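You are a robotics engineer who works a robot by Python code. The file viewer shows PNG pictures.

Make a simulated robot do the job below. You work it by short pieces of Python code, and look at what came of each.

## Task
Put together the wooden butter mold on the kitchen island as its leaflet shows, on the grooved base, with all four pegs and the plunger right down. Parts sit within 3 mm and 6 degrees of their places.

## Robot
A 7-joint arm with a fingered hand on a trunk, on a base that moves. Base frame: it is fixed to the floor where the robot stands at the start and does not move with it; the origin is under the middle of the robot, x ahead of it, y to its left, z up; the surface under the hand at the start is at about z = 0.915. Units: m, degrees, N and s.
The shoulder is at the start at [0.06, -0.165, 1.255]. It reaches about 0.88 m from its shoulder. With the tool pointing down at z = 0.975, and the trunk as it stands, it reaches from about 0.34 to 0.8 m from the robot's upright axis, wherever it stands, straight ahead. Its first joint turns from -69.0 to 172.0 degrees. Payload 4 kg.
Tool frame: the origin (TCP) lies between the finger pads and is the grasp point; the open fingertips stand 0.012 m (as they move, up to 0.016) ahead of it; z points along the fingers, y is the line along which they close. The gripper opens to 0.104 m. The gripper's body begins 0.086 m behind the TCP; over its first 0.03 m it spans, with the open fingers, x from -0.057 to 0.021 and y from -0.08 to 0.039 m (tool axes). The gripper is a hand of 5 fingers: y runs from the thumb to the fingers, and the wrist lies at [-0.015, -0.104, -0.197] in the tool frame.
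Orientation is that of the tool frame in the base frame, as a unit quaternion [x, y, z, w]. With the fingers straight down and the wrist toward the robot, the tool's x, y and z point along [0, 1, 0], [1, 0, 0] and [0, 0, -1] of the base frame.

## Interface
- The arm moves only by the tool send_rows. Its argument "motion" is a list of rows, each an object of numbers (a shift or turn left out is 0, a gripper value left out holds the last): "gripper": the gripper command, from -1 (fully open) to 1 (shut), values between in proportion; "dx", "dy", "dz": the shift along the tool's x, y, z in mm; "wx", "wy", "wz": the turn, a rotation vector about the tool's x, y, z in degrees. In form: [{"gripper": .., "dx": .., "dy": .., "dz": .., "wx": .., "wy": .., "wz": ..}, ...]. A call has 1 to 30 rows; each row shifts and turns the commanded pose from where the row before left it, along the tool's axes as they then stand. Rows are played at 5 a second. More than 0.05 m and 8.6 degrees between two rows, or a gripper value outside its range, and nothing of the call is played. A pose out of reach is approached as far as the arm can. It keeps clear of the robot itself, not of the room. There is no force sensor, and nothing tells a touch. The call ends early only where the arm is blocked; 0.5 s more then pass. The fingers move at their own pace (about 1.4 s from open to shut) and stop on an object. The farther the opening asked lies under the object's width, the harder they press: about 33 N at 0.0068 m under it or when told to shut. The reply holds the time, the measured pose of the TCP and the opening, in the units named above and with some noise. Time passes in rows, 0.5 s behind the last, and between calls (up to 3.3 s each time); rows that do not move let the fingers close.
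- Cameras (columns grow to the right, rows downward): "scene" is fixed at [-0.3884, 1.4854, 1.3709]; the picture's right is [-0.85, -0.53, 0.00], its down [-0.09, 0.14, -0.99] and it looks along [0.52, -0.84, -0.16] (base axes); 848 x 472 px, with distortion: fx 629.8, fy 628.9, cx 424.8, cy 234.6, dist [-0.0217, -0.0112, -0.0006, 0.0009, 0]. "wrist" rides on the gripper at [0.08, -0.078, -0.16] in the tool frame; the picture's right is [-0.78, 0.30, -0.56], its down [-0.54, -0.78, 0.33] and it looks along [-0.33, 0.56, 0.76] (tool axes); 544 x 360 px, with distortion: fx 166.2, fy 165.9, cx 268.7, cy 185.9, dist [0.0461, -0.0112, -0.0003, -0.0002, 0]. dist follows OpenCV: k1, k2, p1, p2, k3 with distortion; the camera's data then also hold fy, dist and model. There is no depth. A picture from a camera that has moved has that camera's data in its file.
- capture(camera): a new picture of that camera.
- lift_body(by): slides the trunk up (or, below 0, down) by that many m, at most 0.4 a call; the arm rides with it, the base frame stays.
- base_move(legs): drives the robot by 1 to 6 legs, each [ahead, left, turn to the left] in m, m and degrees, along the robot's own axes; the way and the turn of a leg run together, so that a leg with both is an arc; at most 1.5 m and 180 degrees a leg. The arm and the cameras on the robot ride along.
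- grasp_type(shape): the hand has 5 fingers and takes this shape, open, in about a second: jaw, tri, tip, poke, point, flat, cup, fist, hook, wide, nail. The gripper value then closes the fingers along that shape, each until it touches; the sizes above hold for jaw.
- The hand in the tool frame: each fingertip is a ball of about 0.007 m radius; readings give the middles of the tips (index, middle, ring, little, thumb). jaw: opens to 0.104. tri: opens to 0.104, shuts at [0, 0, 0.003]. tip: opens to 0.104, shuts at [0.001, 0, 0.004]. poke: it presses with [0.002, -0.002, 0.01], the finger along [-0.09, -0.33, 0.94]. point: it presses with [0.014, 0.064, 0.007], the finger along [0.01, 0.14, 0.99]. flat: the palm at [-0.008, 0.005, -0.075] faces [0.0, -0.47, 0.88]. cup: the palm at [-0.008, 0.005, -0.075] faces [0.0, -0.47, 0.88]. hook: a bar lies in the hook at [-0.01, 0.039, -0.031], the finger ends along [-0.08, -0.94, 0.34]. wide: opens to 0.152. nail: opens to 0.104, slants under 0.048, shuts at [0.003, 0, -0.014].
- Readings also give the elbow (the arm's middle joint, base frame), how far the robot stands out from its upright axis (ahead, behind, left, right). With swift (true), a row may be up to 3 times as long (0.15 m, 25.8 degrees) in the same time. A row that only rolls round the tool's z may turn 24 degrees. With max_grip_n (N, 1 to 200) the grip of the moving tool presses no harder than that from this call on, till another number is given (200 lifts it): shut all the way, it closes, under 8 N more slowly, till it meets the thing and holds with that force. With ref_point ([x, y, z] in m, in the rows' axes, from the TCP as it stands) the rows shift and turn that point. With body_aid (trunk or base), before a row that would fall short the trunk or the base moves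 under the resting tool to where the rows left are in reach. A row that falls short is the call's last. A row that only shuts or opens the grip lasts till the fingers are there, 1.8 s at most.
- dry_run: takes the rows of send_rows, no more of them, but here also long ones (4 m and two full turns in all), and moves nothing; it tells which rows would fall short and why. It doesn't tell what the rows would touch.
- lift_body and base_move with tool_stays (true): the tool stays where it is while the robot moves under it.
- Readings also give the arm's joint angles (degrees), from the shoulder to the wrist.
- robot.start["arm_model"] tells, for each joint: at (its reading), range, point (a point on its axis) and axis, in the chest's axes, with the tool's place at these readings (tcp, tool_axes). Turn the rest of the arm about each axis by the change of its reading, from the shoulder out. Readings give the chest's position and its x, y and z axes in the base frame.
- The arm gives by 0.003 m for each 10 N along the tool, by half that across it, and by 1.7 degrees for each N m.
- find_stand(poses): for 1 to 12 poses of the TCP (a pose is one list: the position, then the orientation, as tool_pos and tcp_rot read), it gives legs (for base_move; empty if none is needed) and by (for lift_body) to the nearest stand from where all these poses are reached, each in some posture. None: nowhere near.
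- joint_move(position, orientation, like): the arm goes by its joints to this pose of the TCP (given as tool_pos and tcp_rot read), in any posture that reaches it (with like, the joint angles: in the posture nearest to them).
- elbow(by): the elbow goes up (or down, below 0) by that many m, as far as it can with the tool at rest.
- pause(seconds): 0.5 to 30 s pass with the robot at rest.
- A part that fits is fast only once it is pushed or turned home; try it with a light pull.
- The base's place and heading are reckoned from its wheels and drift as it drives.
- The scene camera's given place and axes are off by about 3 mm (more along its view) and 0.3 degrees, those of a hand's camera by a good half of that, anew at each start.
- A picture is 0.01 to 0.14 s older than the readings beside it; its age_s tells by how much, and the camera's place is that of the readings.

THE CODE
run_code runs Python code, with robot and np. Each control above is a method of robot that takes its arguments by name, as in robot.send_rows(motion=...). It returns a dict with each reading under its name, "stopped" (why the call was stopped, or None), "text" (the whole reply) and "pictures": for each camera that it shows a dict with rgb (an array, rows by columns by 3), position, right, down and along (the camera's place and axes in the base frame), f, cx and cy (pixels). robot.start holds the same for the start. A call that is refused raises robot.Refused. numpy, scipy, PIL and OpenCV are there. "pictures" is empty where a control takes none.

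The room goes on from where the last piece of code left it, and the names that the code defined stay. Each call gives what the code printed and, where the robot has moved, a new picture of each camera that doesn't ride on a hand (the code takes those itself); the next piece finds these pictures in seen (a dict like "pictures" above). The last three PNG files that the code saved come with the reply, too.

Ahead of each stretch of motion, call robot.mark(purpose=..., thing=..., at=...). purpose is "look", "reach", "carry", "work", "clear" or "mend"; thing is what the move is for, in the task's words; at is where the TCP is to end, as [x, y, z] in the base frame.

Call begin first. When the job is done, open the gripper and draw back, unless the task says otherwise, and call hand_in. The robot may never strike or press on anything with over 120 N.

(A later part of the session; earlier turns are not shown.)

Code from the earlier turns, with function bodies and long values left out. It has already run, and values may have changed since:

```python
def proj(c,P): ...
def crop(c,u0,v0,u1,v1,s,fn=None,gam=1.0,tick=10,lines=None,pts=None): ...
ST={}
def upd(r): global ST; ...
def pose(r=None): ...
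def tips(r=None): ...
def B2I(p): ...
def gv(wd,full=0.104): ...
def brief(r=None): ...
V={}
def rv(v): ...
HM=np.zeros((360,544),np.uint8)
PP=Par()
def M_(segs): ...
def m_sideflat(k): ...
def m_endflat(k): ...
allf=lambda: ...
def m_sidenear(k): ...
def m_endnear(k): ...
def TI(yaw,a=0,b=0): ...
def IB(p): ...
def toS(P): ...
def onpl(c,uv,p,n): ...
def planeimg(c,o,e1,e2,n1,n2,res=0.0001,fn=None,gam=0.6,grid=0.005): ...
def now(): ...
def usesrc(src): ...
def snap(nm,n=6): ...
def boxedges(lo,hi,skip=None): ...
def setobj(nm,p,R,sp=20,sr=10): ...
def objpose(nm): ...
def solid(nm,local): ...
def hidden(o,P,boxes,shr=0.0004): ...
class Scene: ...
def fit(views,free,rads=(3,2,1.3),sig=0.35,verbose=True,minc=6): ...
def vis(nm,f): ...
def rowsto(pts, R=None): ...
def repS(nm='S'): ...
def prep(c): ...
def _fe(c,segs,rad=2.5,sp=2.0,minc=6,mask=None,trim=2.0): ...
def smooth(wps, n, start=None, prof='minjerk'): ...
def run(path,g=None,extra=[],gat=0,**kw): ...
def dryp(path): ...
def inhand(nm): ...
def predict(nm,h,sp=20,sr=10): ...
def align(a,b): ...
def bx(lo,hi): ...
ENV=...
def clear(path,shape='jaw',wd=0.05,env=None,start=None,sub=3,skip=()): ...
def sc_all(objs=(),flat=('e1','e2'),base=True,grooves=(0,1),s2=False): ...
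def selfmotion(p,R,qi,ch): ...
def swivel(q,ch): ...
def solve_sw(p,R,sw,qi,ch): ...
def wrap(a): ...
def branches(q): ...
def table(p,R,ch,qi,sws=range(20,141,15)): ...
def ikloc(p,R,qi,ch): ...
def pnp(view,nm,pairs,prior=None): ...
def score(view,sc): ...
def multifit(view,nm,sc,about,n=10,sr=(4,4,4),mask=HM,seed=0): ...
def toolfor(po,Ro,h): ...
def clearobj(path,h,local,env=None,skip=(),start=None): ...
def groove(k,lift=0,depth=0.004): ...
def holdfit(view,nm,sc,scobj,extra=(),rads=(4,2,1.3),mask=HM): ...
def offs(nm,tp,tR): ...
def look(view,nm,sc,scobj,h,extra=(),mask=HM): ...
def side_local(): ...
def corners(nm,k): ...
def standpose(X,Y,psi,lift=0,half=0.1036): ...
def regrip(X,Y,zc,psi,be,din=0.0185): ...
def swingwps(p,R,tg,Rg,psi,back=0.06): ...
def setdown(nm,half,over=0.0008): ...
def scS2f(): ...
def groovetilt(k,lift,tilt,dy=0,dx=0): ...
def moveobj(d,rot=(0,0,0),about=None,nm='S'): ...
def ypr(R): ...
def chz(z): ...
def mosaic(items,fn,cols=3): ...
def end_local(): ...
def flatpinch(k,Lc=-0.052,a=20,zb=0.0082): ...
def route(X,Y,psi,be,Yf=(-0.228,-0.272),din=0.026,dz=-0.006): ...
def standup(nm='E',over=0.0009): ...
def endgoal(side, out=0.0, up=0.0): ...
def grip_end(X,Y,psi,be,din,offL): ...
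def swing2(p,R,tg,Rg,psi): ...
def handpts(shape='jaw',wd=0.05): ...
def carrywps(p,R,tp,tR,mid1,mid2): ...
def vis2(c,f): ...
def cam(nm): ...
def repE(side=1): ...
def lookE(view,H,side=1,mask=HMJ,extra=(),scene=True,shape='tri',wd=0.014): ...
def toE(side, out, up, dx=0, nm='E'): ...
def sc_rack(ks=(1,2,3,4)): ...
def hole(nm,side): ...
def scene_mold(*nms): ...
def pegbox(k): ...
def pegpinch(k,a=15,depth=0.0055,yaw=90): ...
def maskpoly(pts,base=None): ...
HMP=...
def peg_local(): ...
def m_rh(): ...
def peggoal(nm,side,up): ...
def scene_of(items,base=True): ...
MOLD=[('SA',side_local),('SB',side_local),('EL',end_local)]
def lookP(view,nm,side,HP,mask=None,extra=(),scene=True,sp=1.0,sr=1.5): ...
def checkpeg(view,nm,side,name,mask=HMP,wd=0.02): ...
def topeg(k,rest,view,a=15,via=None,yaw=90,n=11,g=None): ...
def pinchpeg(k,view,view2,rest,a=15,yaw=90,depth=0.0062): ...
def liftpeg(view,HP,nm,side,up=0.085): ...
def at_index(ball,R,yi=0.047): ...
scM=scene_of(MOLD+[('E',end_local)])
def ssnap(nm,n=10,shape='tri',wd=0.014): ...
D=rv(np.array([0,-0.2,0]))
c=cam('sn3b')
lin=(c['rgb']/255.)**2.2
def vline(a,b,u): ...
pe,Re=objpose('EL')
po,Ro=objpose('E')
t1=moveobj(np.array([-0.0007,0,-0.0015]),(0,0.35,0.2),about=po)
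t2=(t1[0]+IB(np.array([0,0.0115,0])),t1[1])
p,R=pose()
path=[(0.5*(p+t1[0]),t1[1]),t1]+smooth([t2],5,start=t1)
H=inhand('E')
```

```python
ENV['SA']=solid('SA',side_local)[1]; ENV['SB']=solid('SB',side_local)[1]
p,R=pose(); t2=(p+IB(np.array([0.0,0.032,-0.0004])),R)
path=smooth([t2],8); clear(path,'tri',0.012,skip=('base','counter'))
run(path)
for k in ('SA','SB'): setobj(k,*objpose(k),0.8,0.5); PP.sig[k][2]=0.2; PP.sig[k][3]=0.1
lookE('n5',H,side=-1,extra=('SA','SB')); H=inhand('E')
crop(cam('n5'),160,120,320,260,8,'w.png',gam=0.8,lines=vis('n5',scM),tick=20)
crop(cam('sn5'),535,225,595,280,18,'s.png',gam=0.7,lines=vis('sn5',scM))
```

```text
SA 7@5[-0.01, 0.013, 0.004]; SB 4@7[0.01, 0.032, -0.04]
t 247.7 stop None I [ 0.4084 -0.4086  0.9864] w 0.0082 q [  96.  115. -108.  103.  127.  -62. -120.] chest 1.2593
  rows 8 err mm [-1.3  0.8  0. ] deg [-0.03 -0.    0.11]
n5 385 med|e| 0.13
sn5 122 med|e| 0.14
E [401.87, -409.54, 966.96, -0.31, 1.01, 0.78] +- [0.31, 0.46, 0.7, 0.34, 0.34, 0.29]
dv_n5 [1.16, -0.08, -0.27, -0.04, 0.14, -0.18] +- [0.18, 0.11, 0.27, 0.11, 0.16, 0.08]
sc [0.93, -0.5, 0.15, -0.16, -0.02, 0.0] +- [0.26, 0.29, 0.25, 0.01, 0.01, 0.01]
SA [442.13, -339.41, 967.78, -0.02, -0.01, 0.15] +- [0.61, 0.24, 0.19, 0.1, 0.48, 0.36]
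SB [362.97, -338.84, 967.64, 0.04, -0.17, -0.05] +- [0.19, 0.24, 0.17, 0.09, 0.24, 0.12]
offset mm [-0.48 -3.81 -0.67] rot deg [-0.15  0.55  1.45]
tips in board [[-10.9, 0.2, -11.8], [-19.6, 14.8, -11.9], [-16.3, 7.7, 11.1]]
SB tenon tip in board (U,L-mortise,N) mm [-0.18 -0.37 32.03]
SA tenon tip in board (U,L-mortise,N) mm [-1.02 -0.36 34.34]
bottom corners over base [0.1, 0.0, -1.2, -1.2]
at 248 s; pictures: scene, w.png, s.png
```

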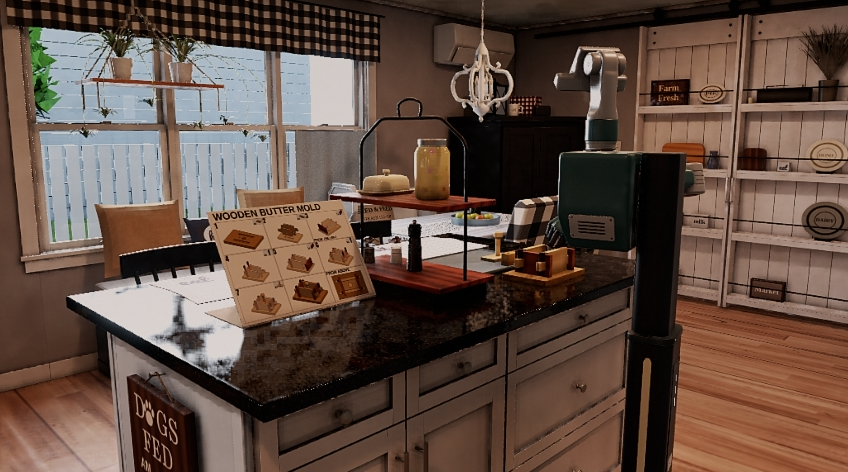

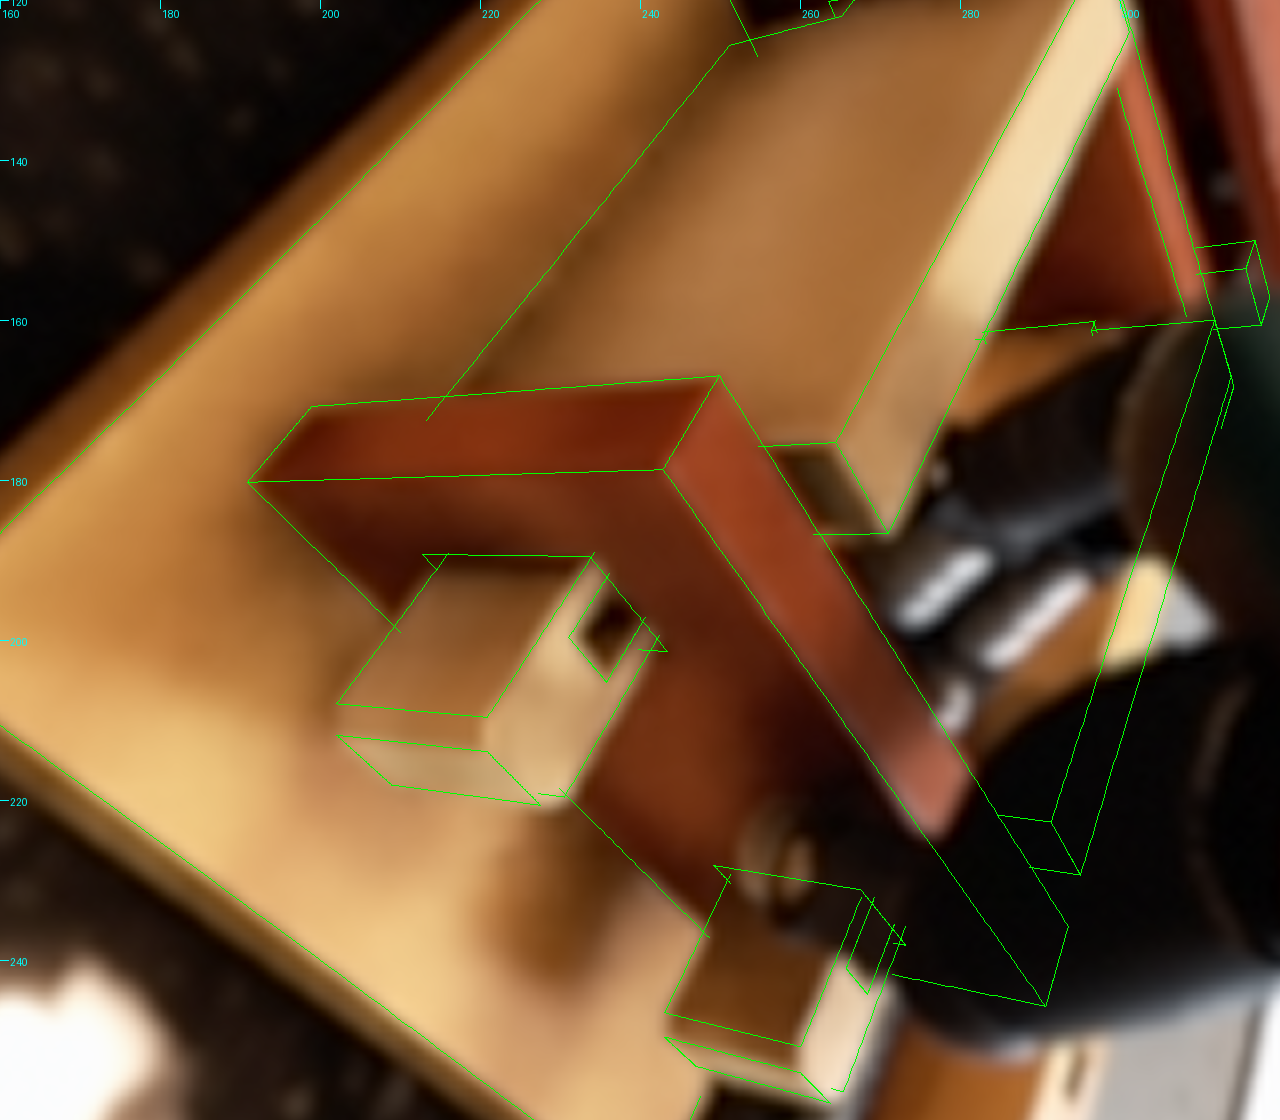

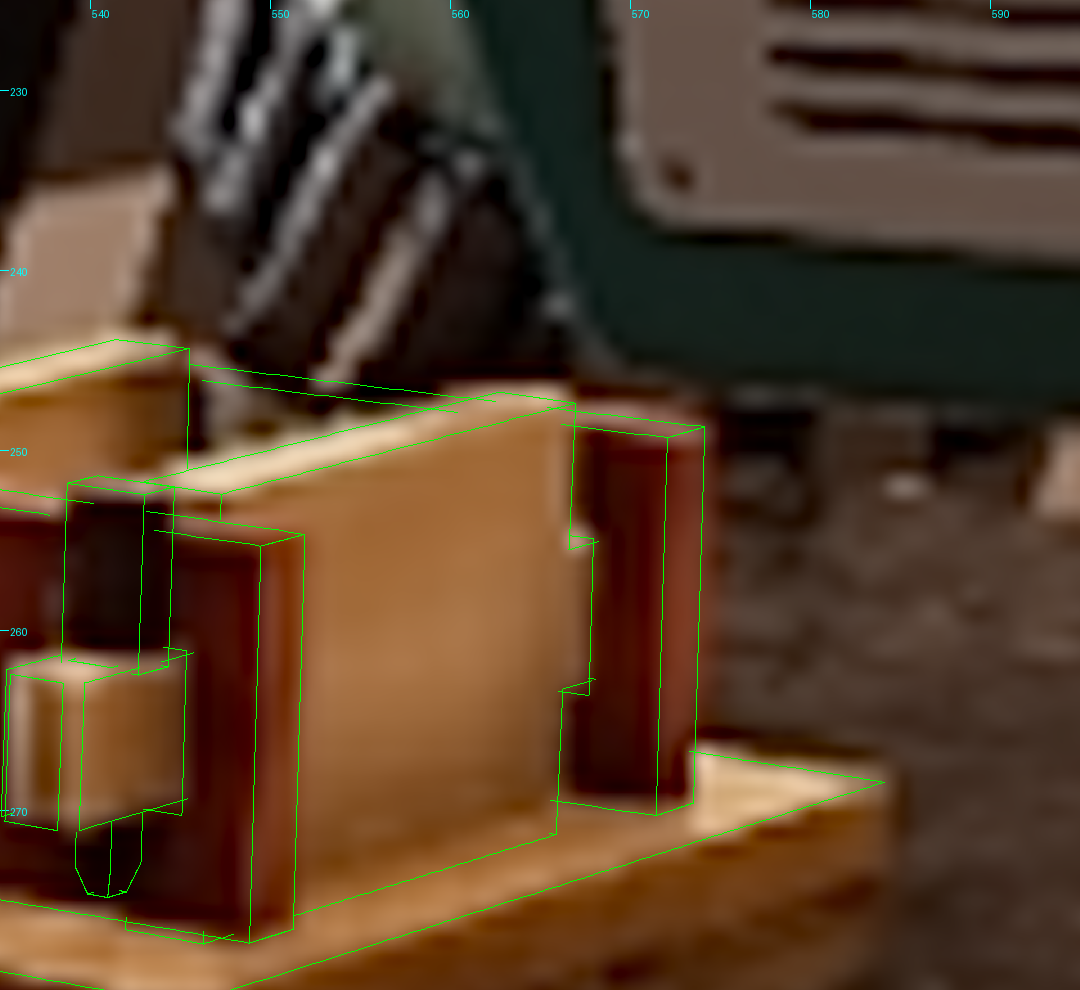

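```python
po,Ro=objpose('E'); t1=moveobj(np.array([0.0003,0.005,0.0]),(0,0,-1.3),about=po)
run(smooth([t1],3))
for k in ('SA','SB'): setobj(k,*objpose(k),0.8,0.5); PP.sig[k][2]=0.2; PP.sig[k][3]=0.1
lookE('n6',H,side=-1,extra=('SA','SB')); H=inhand('E')
crop(cam('n6'),160,120,320,260,8,'w.png',gam=0.8,lines=vis('n6',scM),tick=20)
crop(cam('n6'),160,120,320,260,8,'c.png',gam=0.7,tick=20)
```

```text
t 248.6 stop None I [ 0.4095 -0.4058  0.9867] w 0.0082 q [  96.  115. -108.  105.  126.  -60. -118.] chest 1.2593
  rows 3 err mm [ 0.7 -2.1  0.3] deg [-0.27  0.4   0.29]
n6 396 med|e| 0.14
sn6 124 med|e| 0.14
E [401.9, -405.95, 967.3, -0.19, -0.51, 0.02] +- [0.32, 0.49, 0.77, 0.34, 0.35, 0.3]
dv_n6 [0.54, 0.78, -0.41, 0.05, 0.11, -0.07] +- [0.17, 0.11, 0.27, 0.12, 0.16, 0.08]
sc [0.92, -0.51, 0.14, -0.16, -0.02, 0.0] +- [0.26, 0.29, 0.25, 0.01, 0.01, 0.01]
SA [442.33, -339.34, 967.83, -0.0, -0.01, -0.13] +- [0.6, 0.24, 0.19, 0.1, 0.47, 0.36]
SB [362.86, -338.91, 967.66, 0.02, -0.08, 0.03] +- [0.19, 0.23, 0.17, 0.09, 0.25, 0.12]
offset mm [-0.44 -0.22 -0.33] rot deg [-0.6   0.44  0.45]
tips in board [[-12.6, -0.6, -11.0], [-19.5, 15.8, -11.0], [-16.0, 8.7, 13.4]]
SB tenon tip in board (U,L-mortise,N) mm [ 0.39  0.12 36.39]
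SA tenon tip in board (U,L-mortise,N) mm [-0.34  0.16 37.17]
bottom corners over base [0.3, 0.2, -0.6, -0.8]
at 249 s; pictures: scene, w.png, c.png
```

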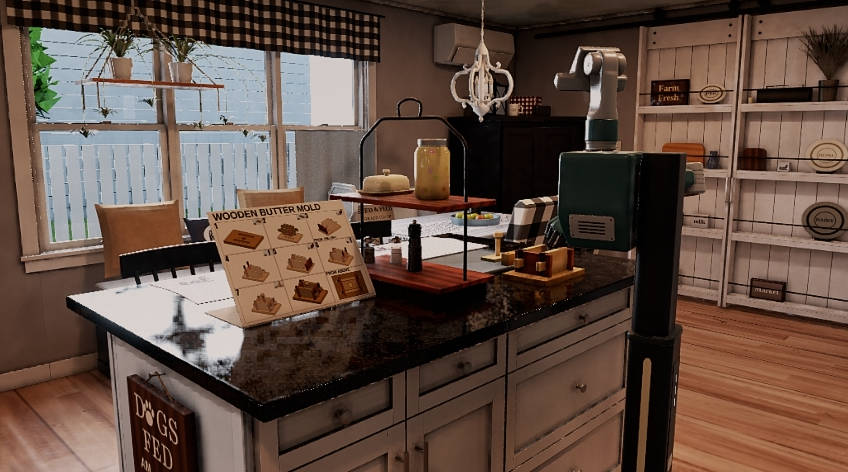

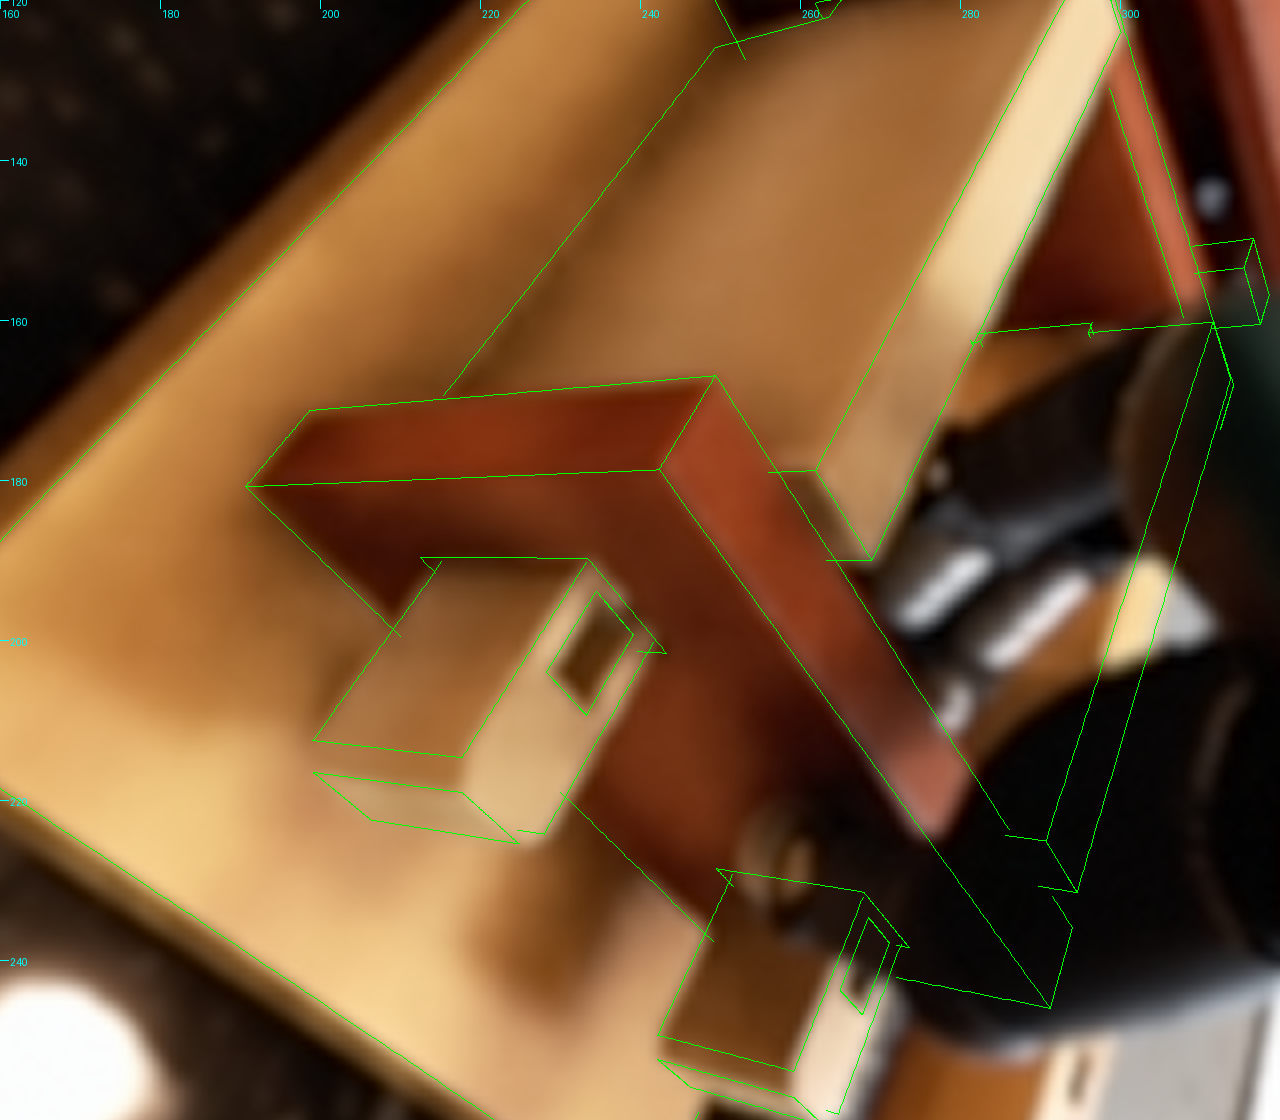

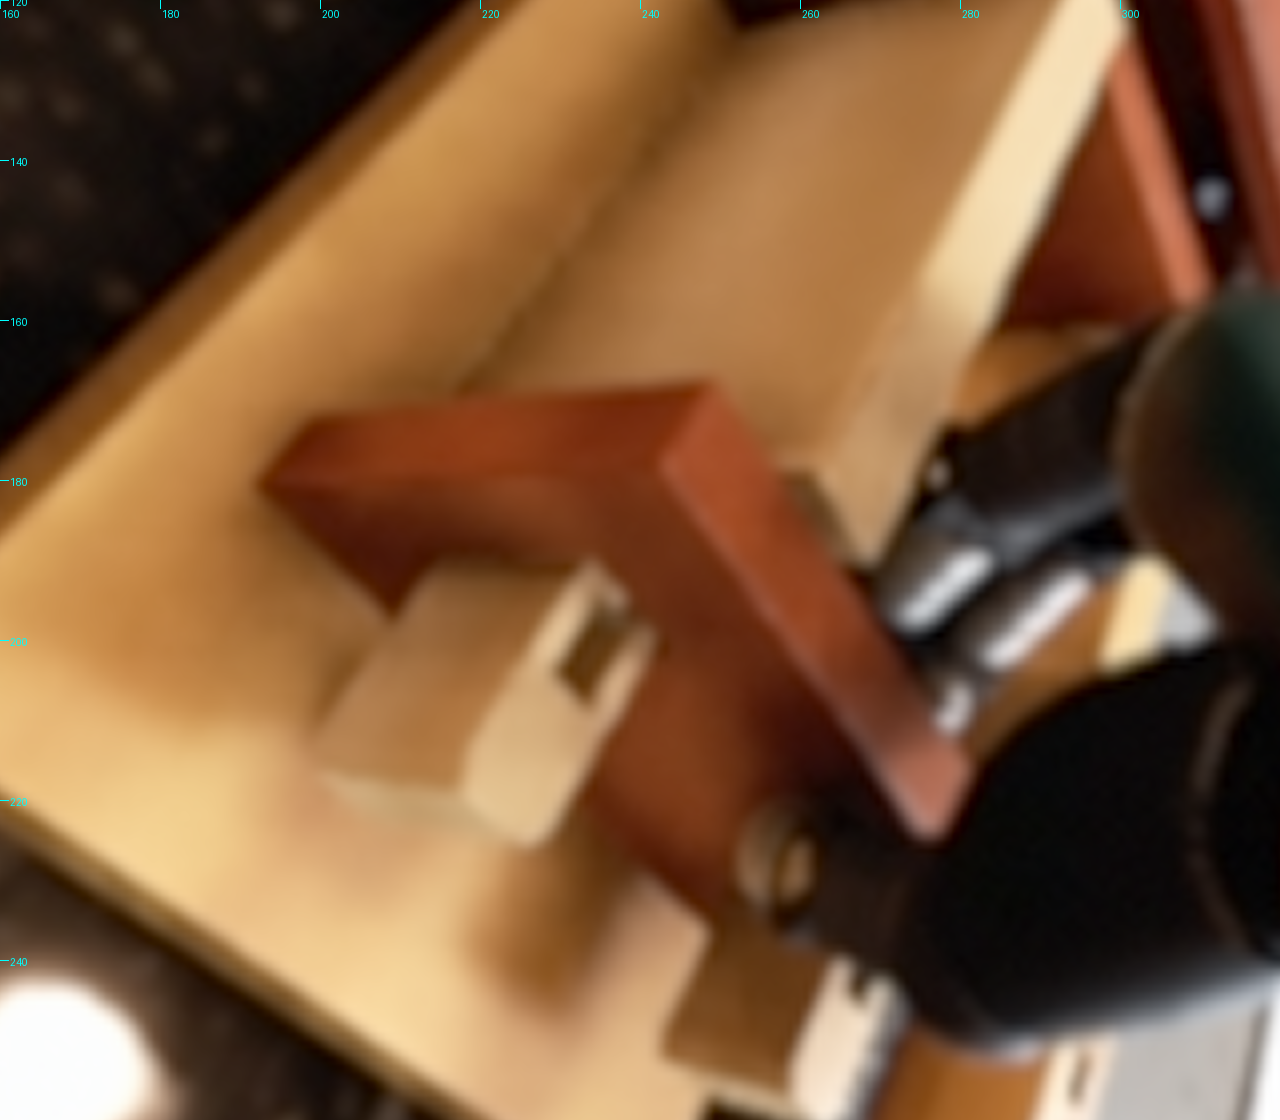

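```python
setobj('ER',*objpose('E'),1,1)
p,R=pose(); t=(p+IB(np.array([0.005,0,0.052])),TI(89,26))
path=smooth([(p+IB(np.array([0.0015,0,0.025])),R),t],6); clear(path,'tri',0.026,skip=('base','counter'))
robot.mark(purpose='clear',thing='second end board',at=t[0].tolist())
upd(robot.send_rows(motion=[{'gripper':gv(0.026)}]+rowsto(path))); brief()
upd(robot.grasp_type(shape='tip')); brief()
MOLD.append(('ER',end_local)); scL=scene_of(MOLD)
snap('o1'); ssnap('so1',shape='tip',wd=0.1)
for k in ('SA','SB','EL','ER'): setobj(k,*objpose(k),0.8,0.6); PP.sig[k][2]=0.2
PP.v['ER'][2]=PP.mu['ER'][2]=967.65
PP.add('dv_o1',[0]*6,[1,1,1,.3,.3,.3]); PP.add('sc',PP['sc'],[.2,.2,.2,.005,.005,.005])
fit({'o1':(scL,HM),'so1':(scL,V['so1']['mask'])},['EL','ER','SA','SB','dv_o1','sc'],rads=(2,1.5,1.1),verbose=2); offs('EL',*endgoal(1)); offs('ER',*endgoal(-1))
crop(cam('o1'),120,90,330,300,6.5,'w.png',gam=0.7,lines=vis('o1',scL),tick=20)
crop(cam('so1'),495,225,590,292,13,'s.png',gam=0.7,lines=vis('so1',scL))
```

```text
SA 7@2[-0.01, 0.02, 0.004]; SB 5@0[0.01, 0.035, -0.04]
t 251.3 stop None I [ 0.4133 -0.4045  1.038 ] w 0.0272 q [  95.  116.  -99.  105.  127.  -66. -108.] chest 1.2592
t 252.2 stop None I [ 0.4131 -0.4048  1.0384] w 0.0994 q [  95.  116.  -98.  105.  127.  -66. -108.] chest 1.2593
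o1 411 med|e| 0.13
so1 127 med|e| 0.12
EL [401.4, -272.34, 967.61, -0.25, -0.11, -0.02] +- [0.21, 0.39, 0.17, 0.42, 0.29, 0.36]
ER [401.7, -406.68, 967.63, 0.58, -0.09, -0.28] +- [0.21, 0.2, 0.19, 0.25, 0.26, 0.16]
SA [442.58, -339.29, 967.84, 0.07, -0.27, -0.0] +- [0.43, 0.45, 0.19, 0.37, 0.42, 0.31]
SB [362.71, -338.91, 967.71, 0.04, 0.09, 0.04] +- [0.19, 0.28, 0.19, 0.26, 0.24, 0.15]
dv_o1 [0.01, 0.51, 0.4, -0.1, 0.09, -0.01] +- [0.32, 0.25, 0.33, 0.14, 0.18, 0.08]
sc [0.94, -0.51, 0.12, -0.16, -0.02, 0.0] +- [0.18, 0.19, 0.17, 0.0, 0.0, 0.0]
offset mm [-1.48  0.16 -0.02] rot deg [-0.44  0.12 -0.39]
offset mm [-0.71 -0.98  0.01] rot deg [-0.02  0.34  0.17]
at 252 s; pictures: scene, w.png, s.png
```

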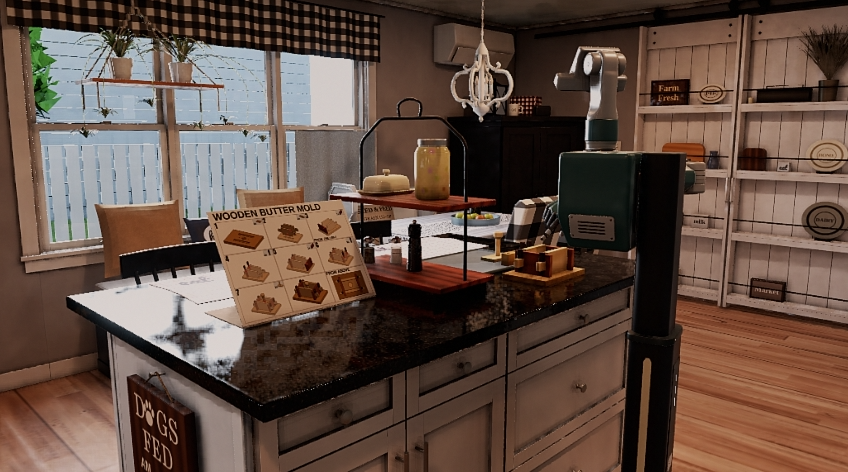

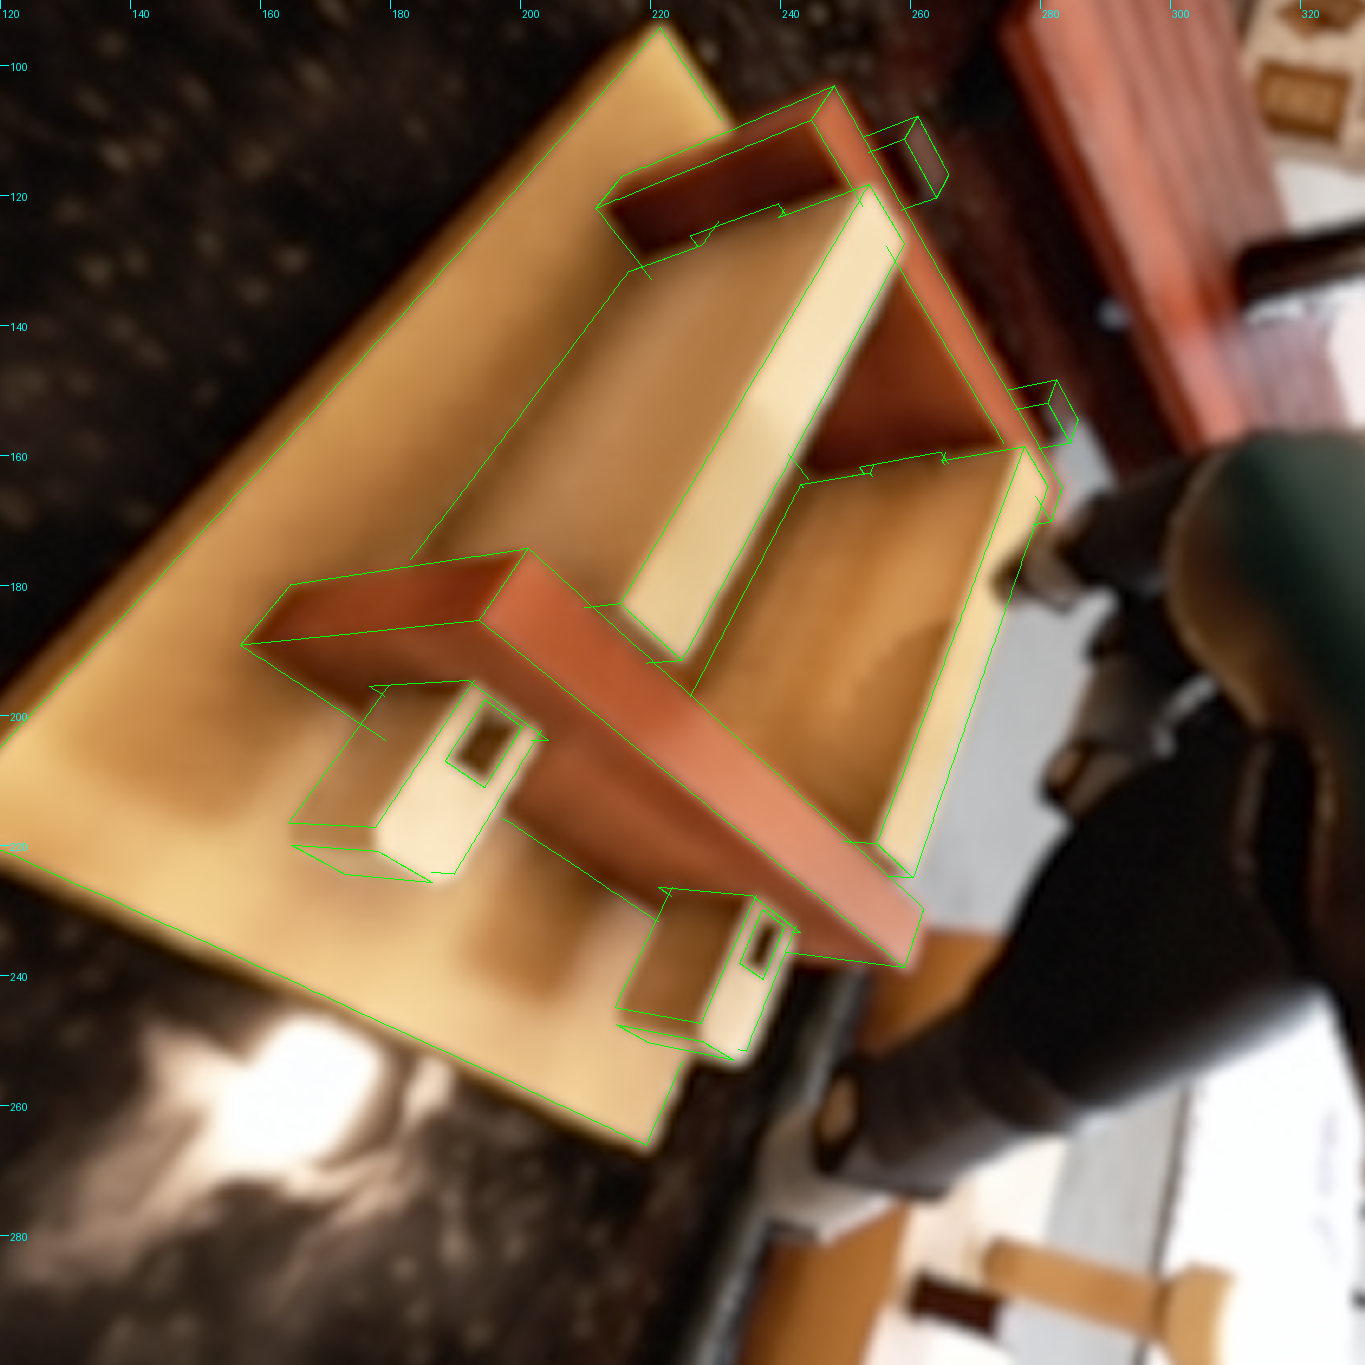

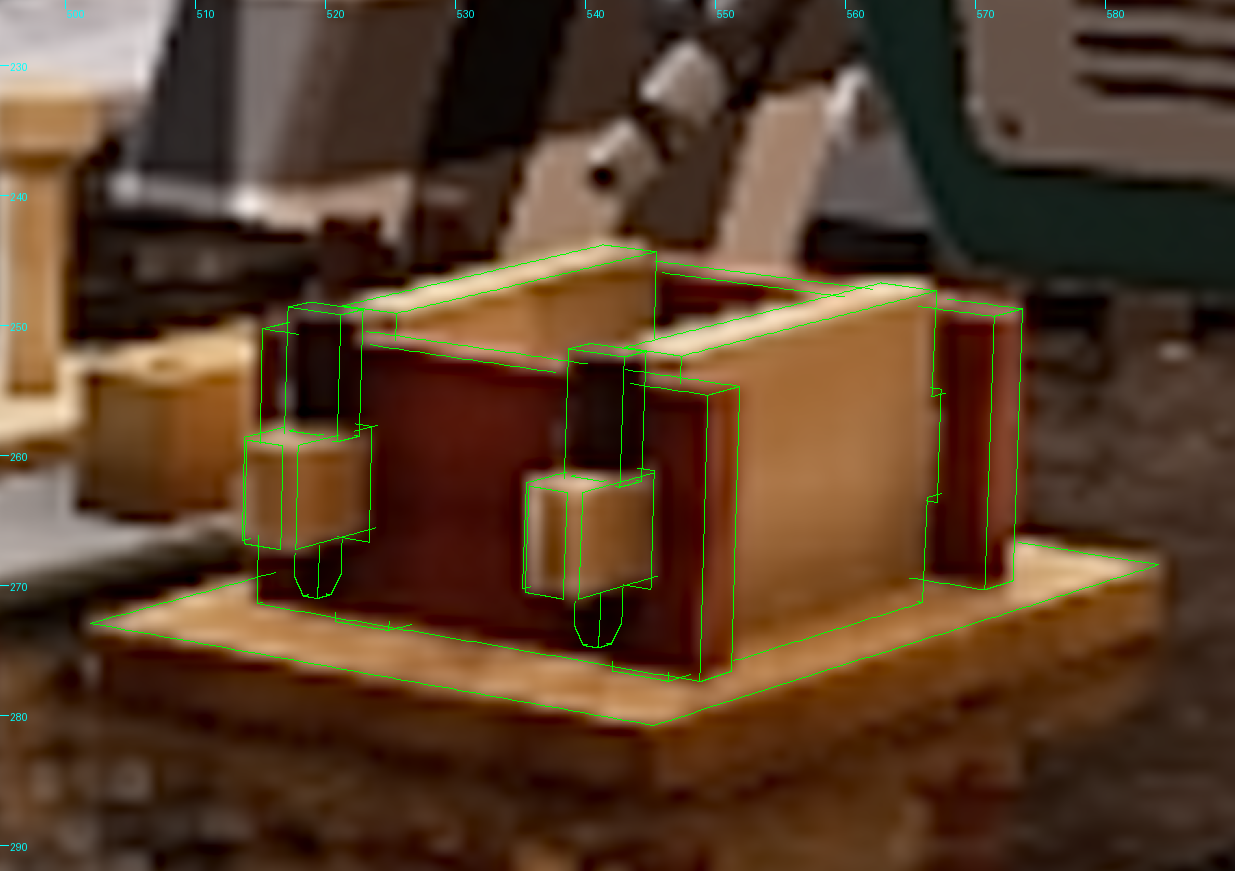

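```python
ENV['ER']=solid('ER',end_local)[1]; ENV['SA']=solid('SA',side_local)[1]; ENV['SB']=solid('SB',side_local)[1]; ENV['pegs']=[pegbox(4)]
A3=22
pk,Rk=pegpinch(3,a=A3); p,R=pose()
path=smooth([(IB(np.array([0.52,-0.447,1.042])),TI(88,23)),(pk+[0,0,0.02],Rk)],9); clear(path,'tip',0.05); clear([(pk,Rk)],'tip',0.023,start=path[-1])
r=robot.dry_run(motion=rowsto(path+[(pk,Rk)])); print(r['text'][:80]); assert 'every row is in reach' in r['text']
robot.mark(purpose='reach',thing='third peg',at=pk.tolist())
run(path,g=gv(0.023)); print(np.round(np.array(ST['fingertips'])*1000,1)[[0,4]])
snap('p1'); PP.add('dv_p1',[0]*6,[1.5,1.5,1.5,.1,.1,.1]); sc=sc_rack((3,4))
fit({'p1':(sc,HMP)},['dv_p1'],rads=(3,2,1.3),verbose=2)
crop(cam('p1'),180,150,330,300,8,'w.png',gam=0.7,lines=vis('p1',sc),tick=20,pts=list(B2I(tips())[[0,4]]))
```

```text
rack 37@8; pegs 9@8[0.0, -0.032, 0.003]; plunger 31@8; SA 22@1; SB 48@0; ER 30@3
tray 59@0; rack 17@0; pegs 8@0[0.0, -0.02, -0.01]; plunger 27@0
every row is in reach
fingertips at the last pose, as now bent (base frame): [[0
t 255.1 stop None I [ 0.5711 -0.4641  1.0125] w 0.0219 q [  90.   85. -101.   63.  138.  -71. -118.] chest 1.2582
  rows 9 err mm [1.9 0.9 1. ] deg [ 0.1  -0.27  0.02]
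[[ -0.3  18.    3.6]
 [  0.1 -19.3   2.9]]
p1 41 med|e| 0.33
dv_p1 [-0.65, -0.29, -0.15, 0.0, 0.0, 0.01] +- [0.83, 0.25, 0.88, 0.1, 0.1, 0.1]
at 255 s; pictures: scene, w.png
```

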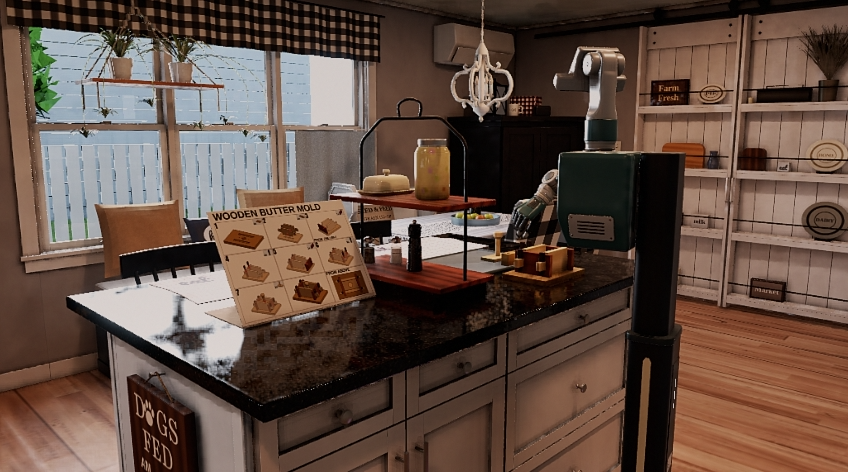

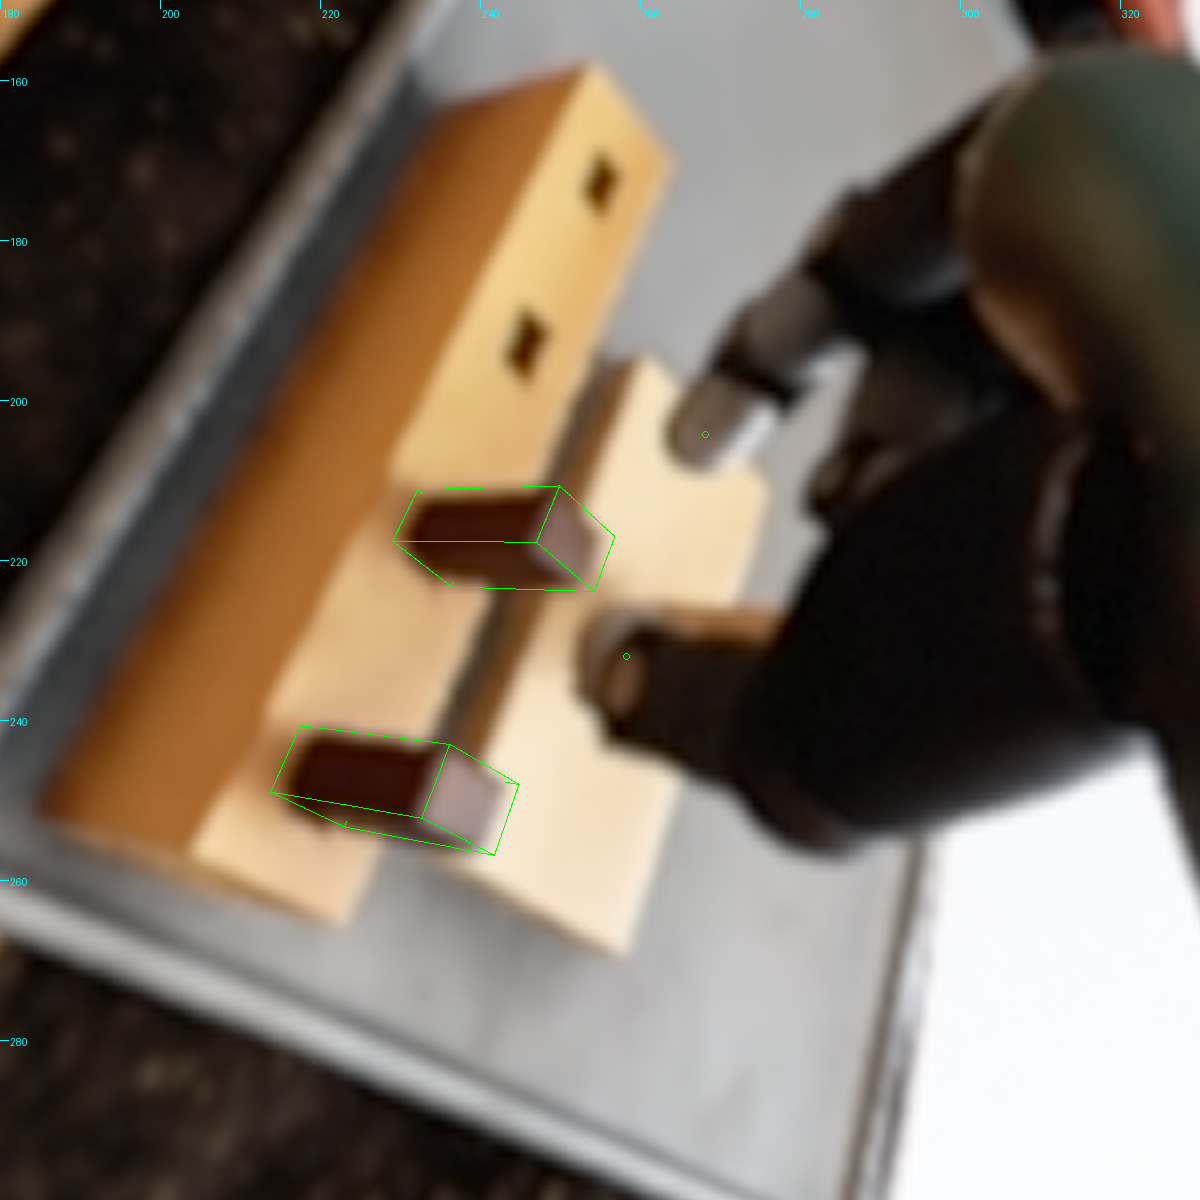

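```python
HP=pinchpeg(3,'p1','p2',(3,4),a=A3); print(HP[0]); assert 0.006<ST['gripper_width']<0.011
import shutil; shutil.copy('w.png','c.png')
HP=liftpeg('p3',HP,'SA',-1,up=0.07)
```

```text
t 257.9 stop None I [ 0.5684 -0.4657  0.9898] w 0.0063 q [  87.   84. -102.   62.  140.  -69. -121.] chest 1.2582
[[  0.8  11.3   4.6]
 [ -0.2 -10.2   2.9]]
p2 33 med|e| 0.52
dv_p2 [0.54, -0.33, -0.17, -0.0, 0.0, 0.0] +- [0.7, 0.2, 0.64, 0.1, 0.1, 0.1]
tips rel. head top [[  0.1  11.1  -8.6]
 [ -0.7 -10.3  -6.5]]
[0.00882151 0.00027632 0.02594552]
t 260.0 stop None I [ 0.5623 -0.4613  1.0596] w 0.0069 q [  93.   87.  -95.   67.  131.  -76. -111.] chest 1.2582
  rows 8 err mm [-0.1 -1.6 -0.2] deg [-0.  0.  0.]
p3 29 med|e| 0.4
P [563.06, -461.64, 1031.57, -1.52, -1.24, -0.18] +- [0.75, 0.43, 0.77, 0.96, 1.58, 1.84]
tip change [ 0.1  -1.49 -0.64]
pos [ 0.5631 -0.4616  1.0316] 
U [ 0.9984 -0.0516  0.0229] L [ 0.0522  0.9983 -0.0253] N [-0.0216  0.0265  0.9994]
tips in board [[0.8, 11.0, 23.7], [-13.0, -4.0, 85.1], [0.0, -6.9, 97.4], [10.0, -7.6, 106.8], [-0.1, -11.0, 24.5]]
at 260 s; pictures: scene, c.png, w.png
```

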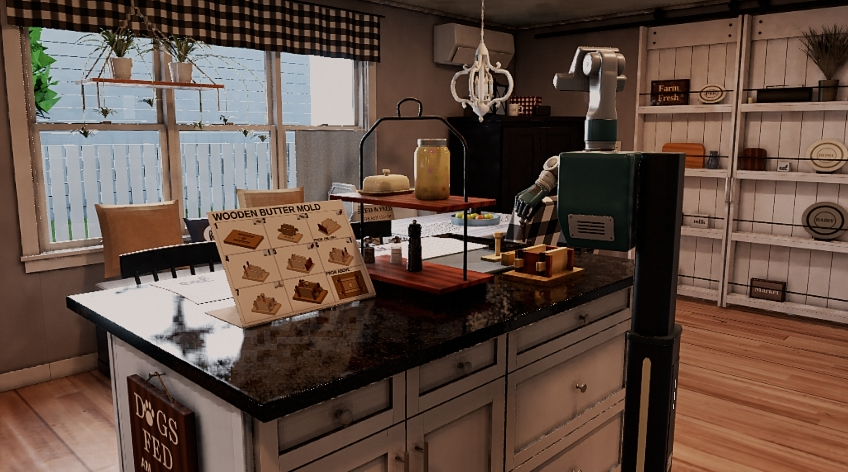

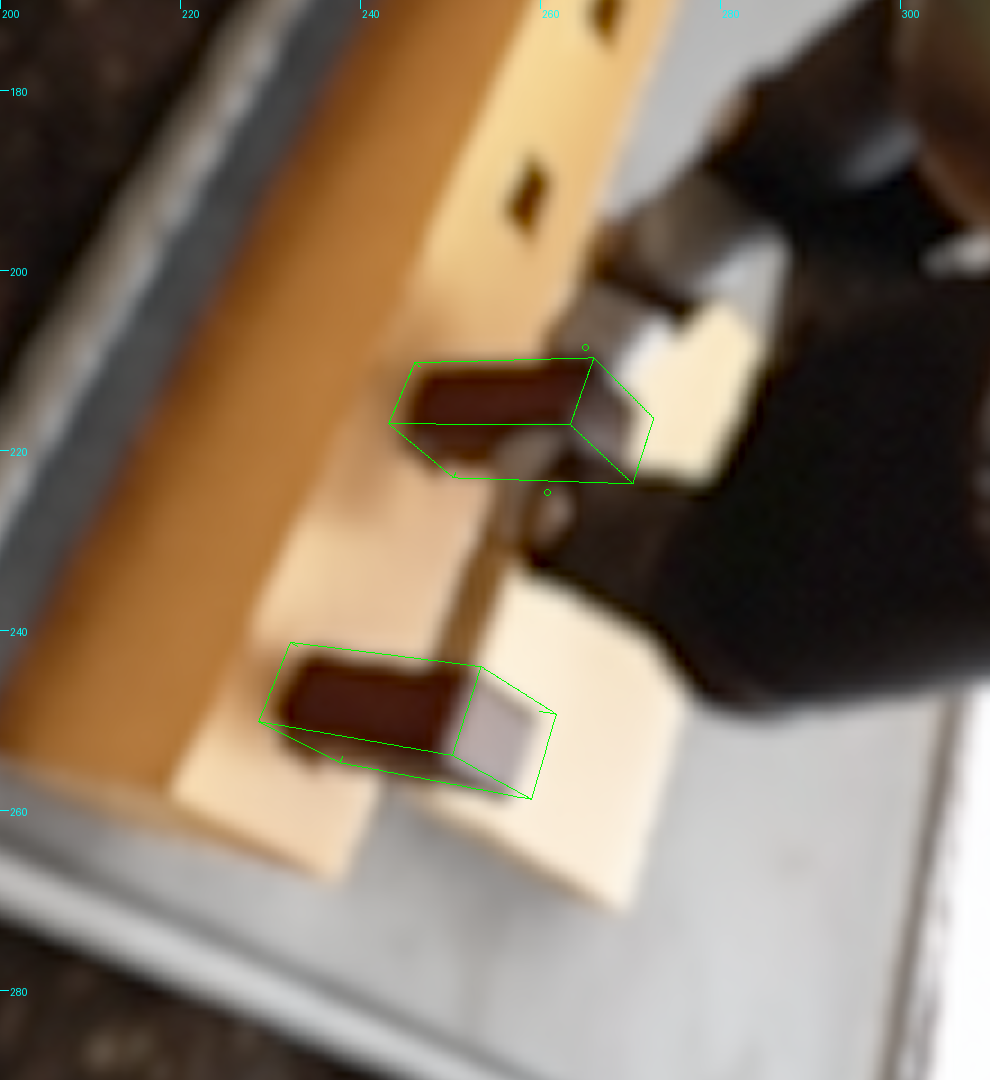

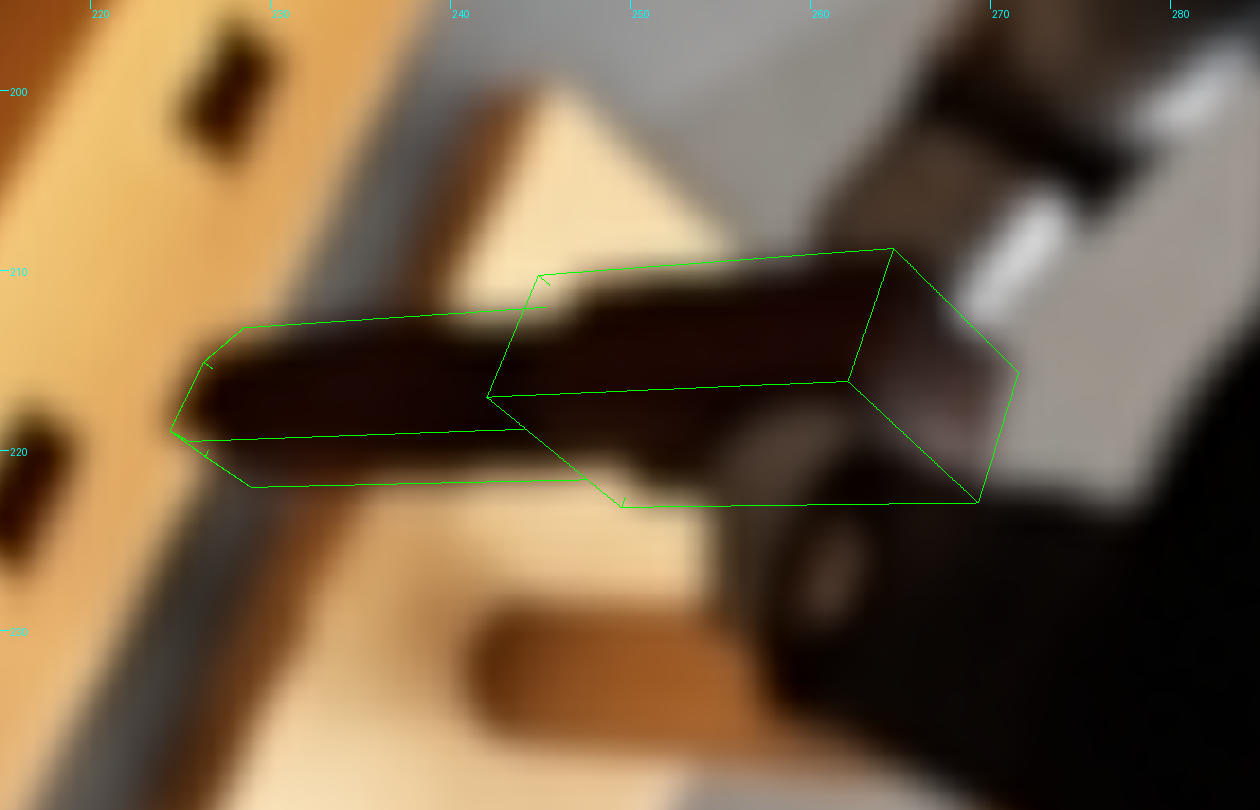

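```python
tp,tR=toolfor(*peggoal('SA',-1,0.048),HP); tp=tp+IB(np.array([0,-0.0008,0])); print(B2I(tp),ypr(tR))
path=smooth([(tp+IB(np.array([0.055,-0.022,0.016])),tR),(tp+IB(np.array([0.012,-0.006,0.013])),tR),(tp,tR)],9)
clearobj(path,HP,peg_local); clear(path,'tip',0.01); dryp(path+[(tp-[0,0,0.042],tR)]); run(path)
sc_=lookP('p4','SA',-1,HP,scene=False)
```

```text
[ 0.4423447  -0.42145327  1.05652042] [89.9 20.5  1.2]
obj: rack 29@0; pegs 35@0; SA 8@8; ER 2@8
SA 40@8; ER 44@8
every row is in reach

t 262.9 stop None I [ 0.4431 -0.4211  1.0557] w 0.0069 q [ 100.  108.  -98.   95.  127.  -76. -103.] chest 1.2574
  rows 9 err mm [ 0.8  0.4 -0.8] deg [0.11 0.08 0.02]
p4 448 med|e| 0.17
P [442.48, -419.09, 1028.52, -0.12, -0.33, 0.05] +- [0.7, 0.47, 0.74, 0.96, 1.23, 1.38]
dv_p4 [-0.24, 1.5, 1.03, -0.06, -0.12, -0.1] +- [0.16, 0.13, 0.2, 0.07, 0.09, 0.05]
kinematic: tip-hole [0.33 1.08 8.21] shoulder-hole [ 0.3   1.02 48.21]
seen:      tip-hole [0.29 1.14 8.04] shoulder-hole [ 0.04  1.17 48.04] rot [-0.  -0.4 -0.2]
at 263 s; pictures: scene, w.png
```

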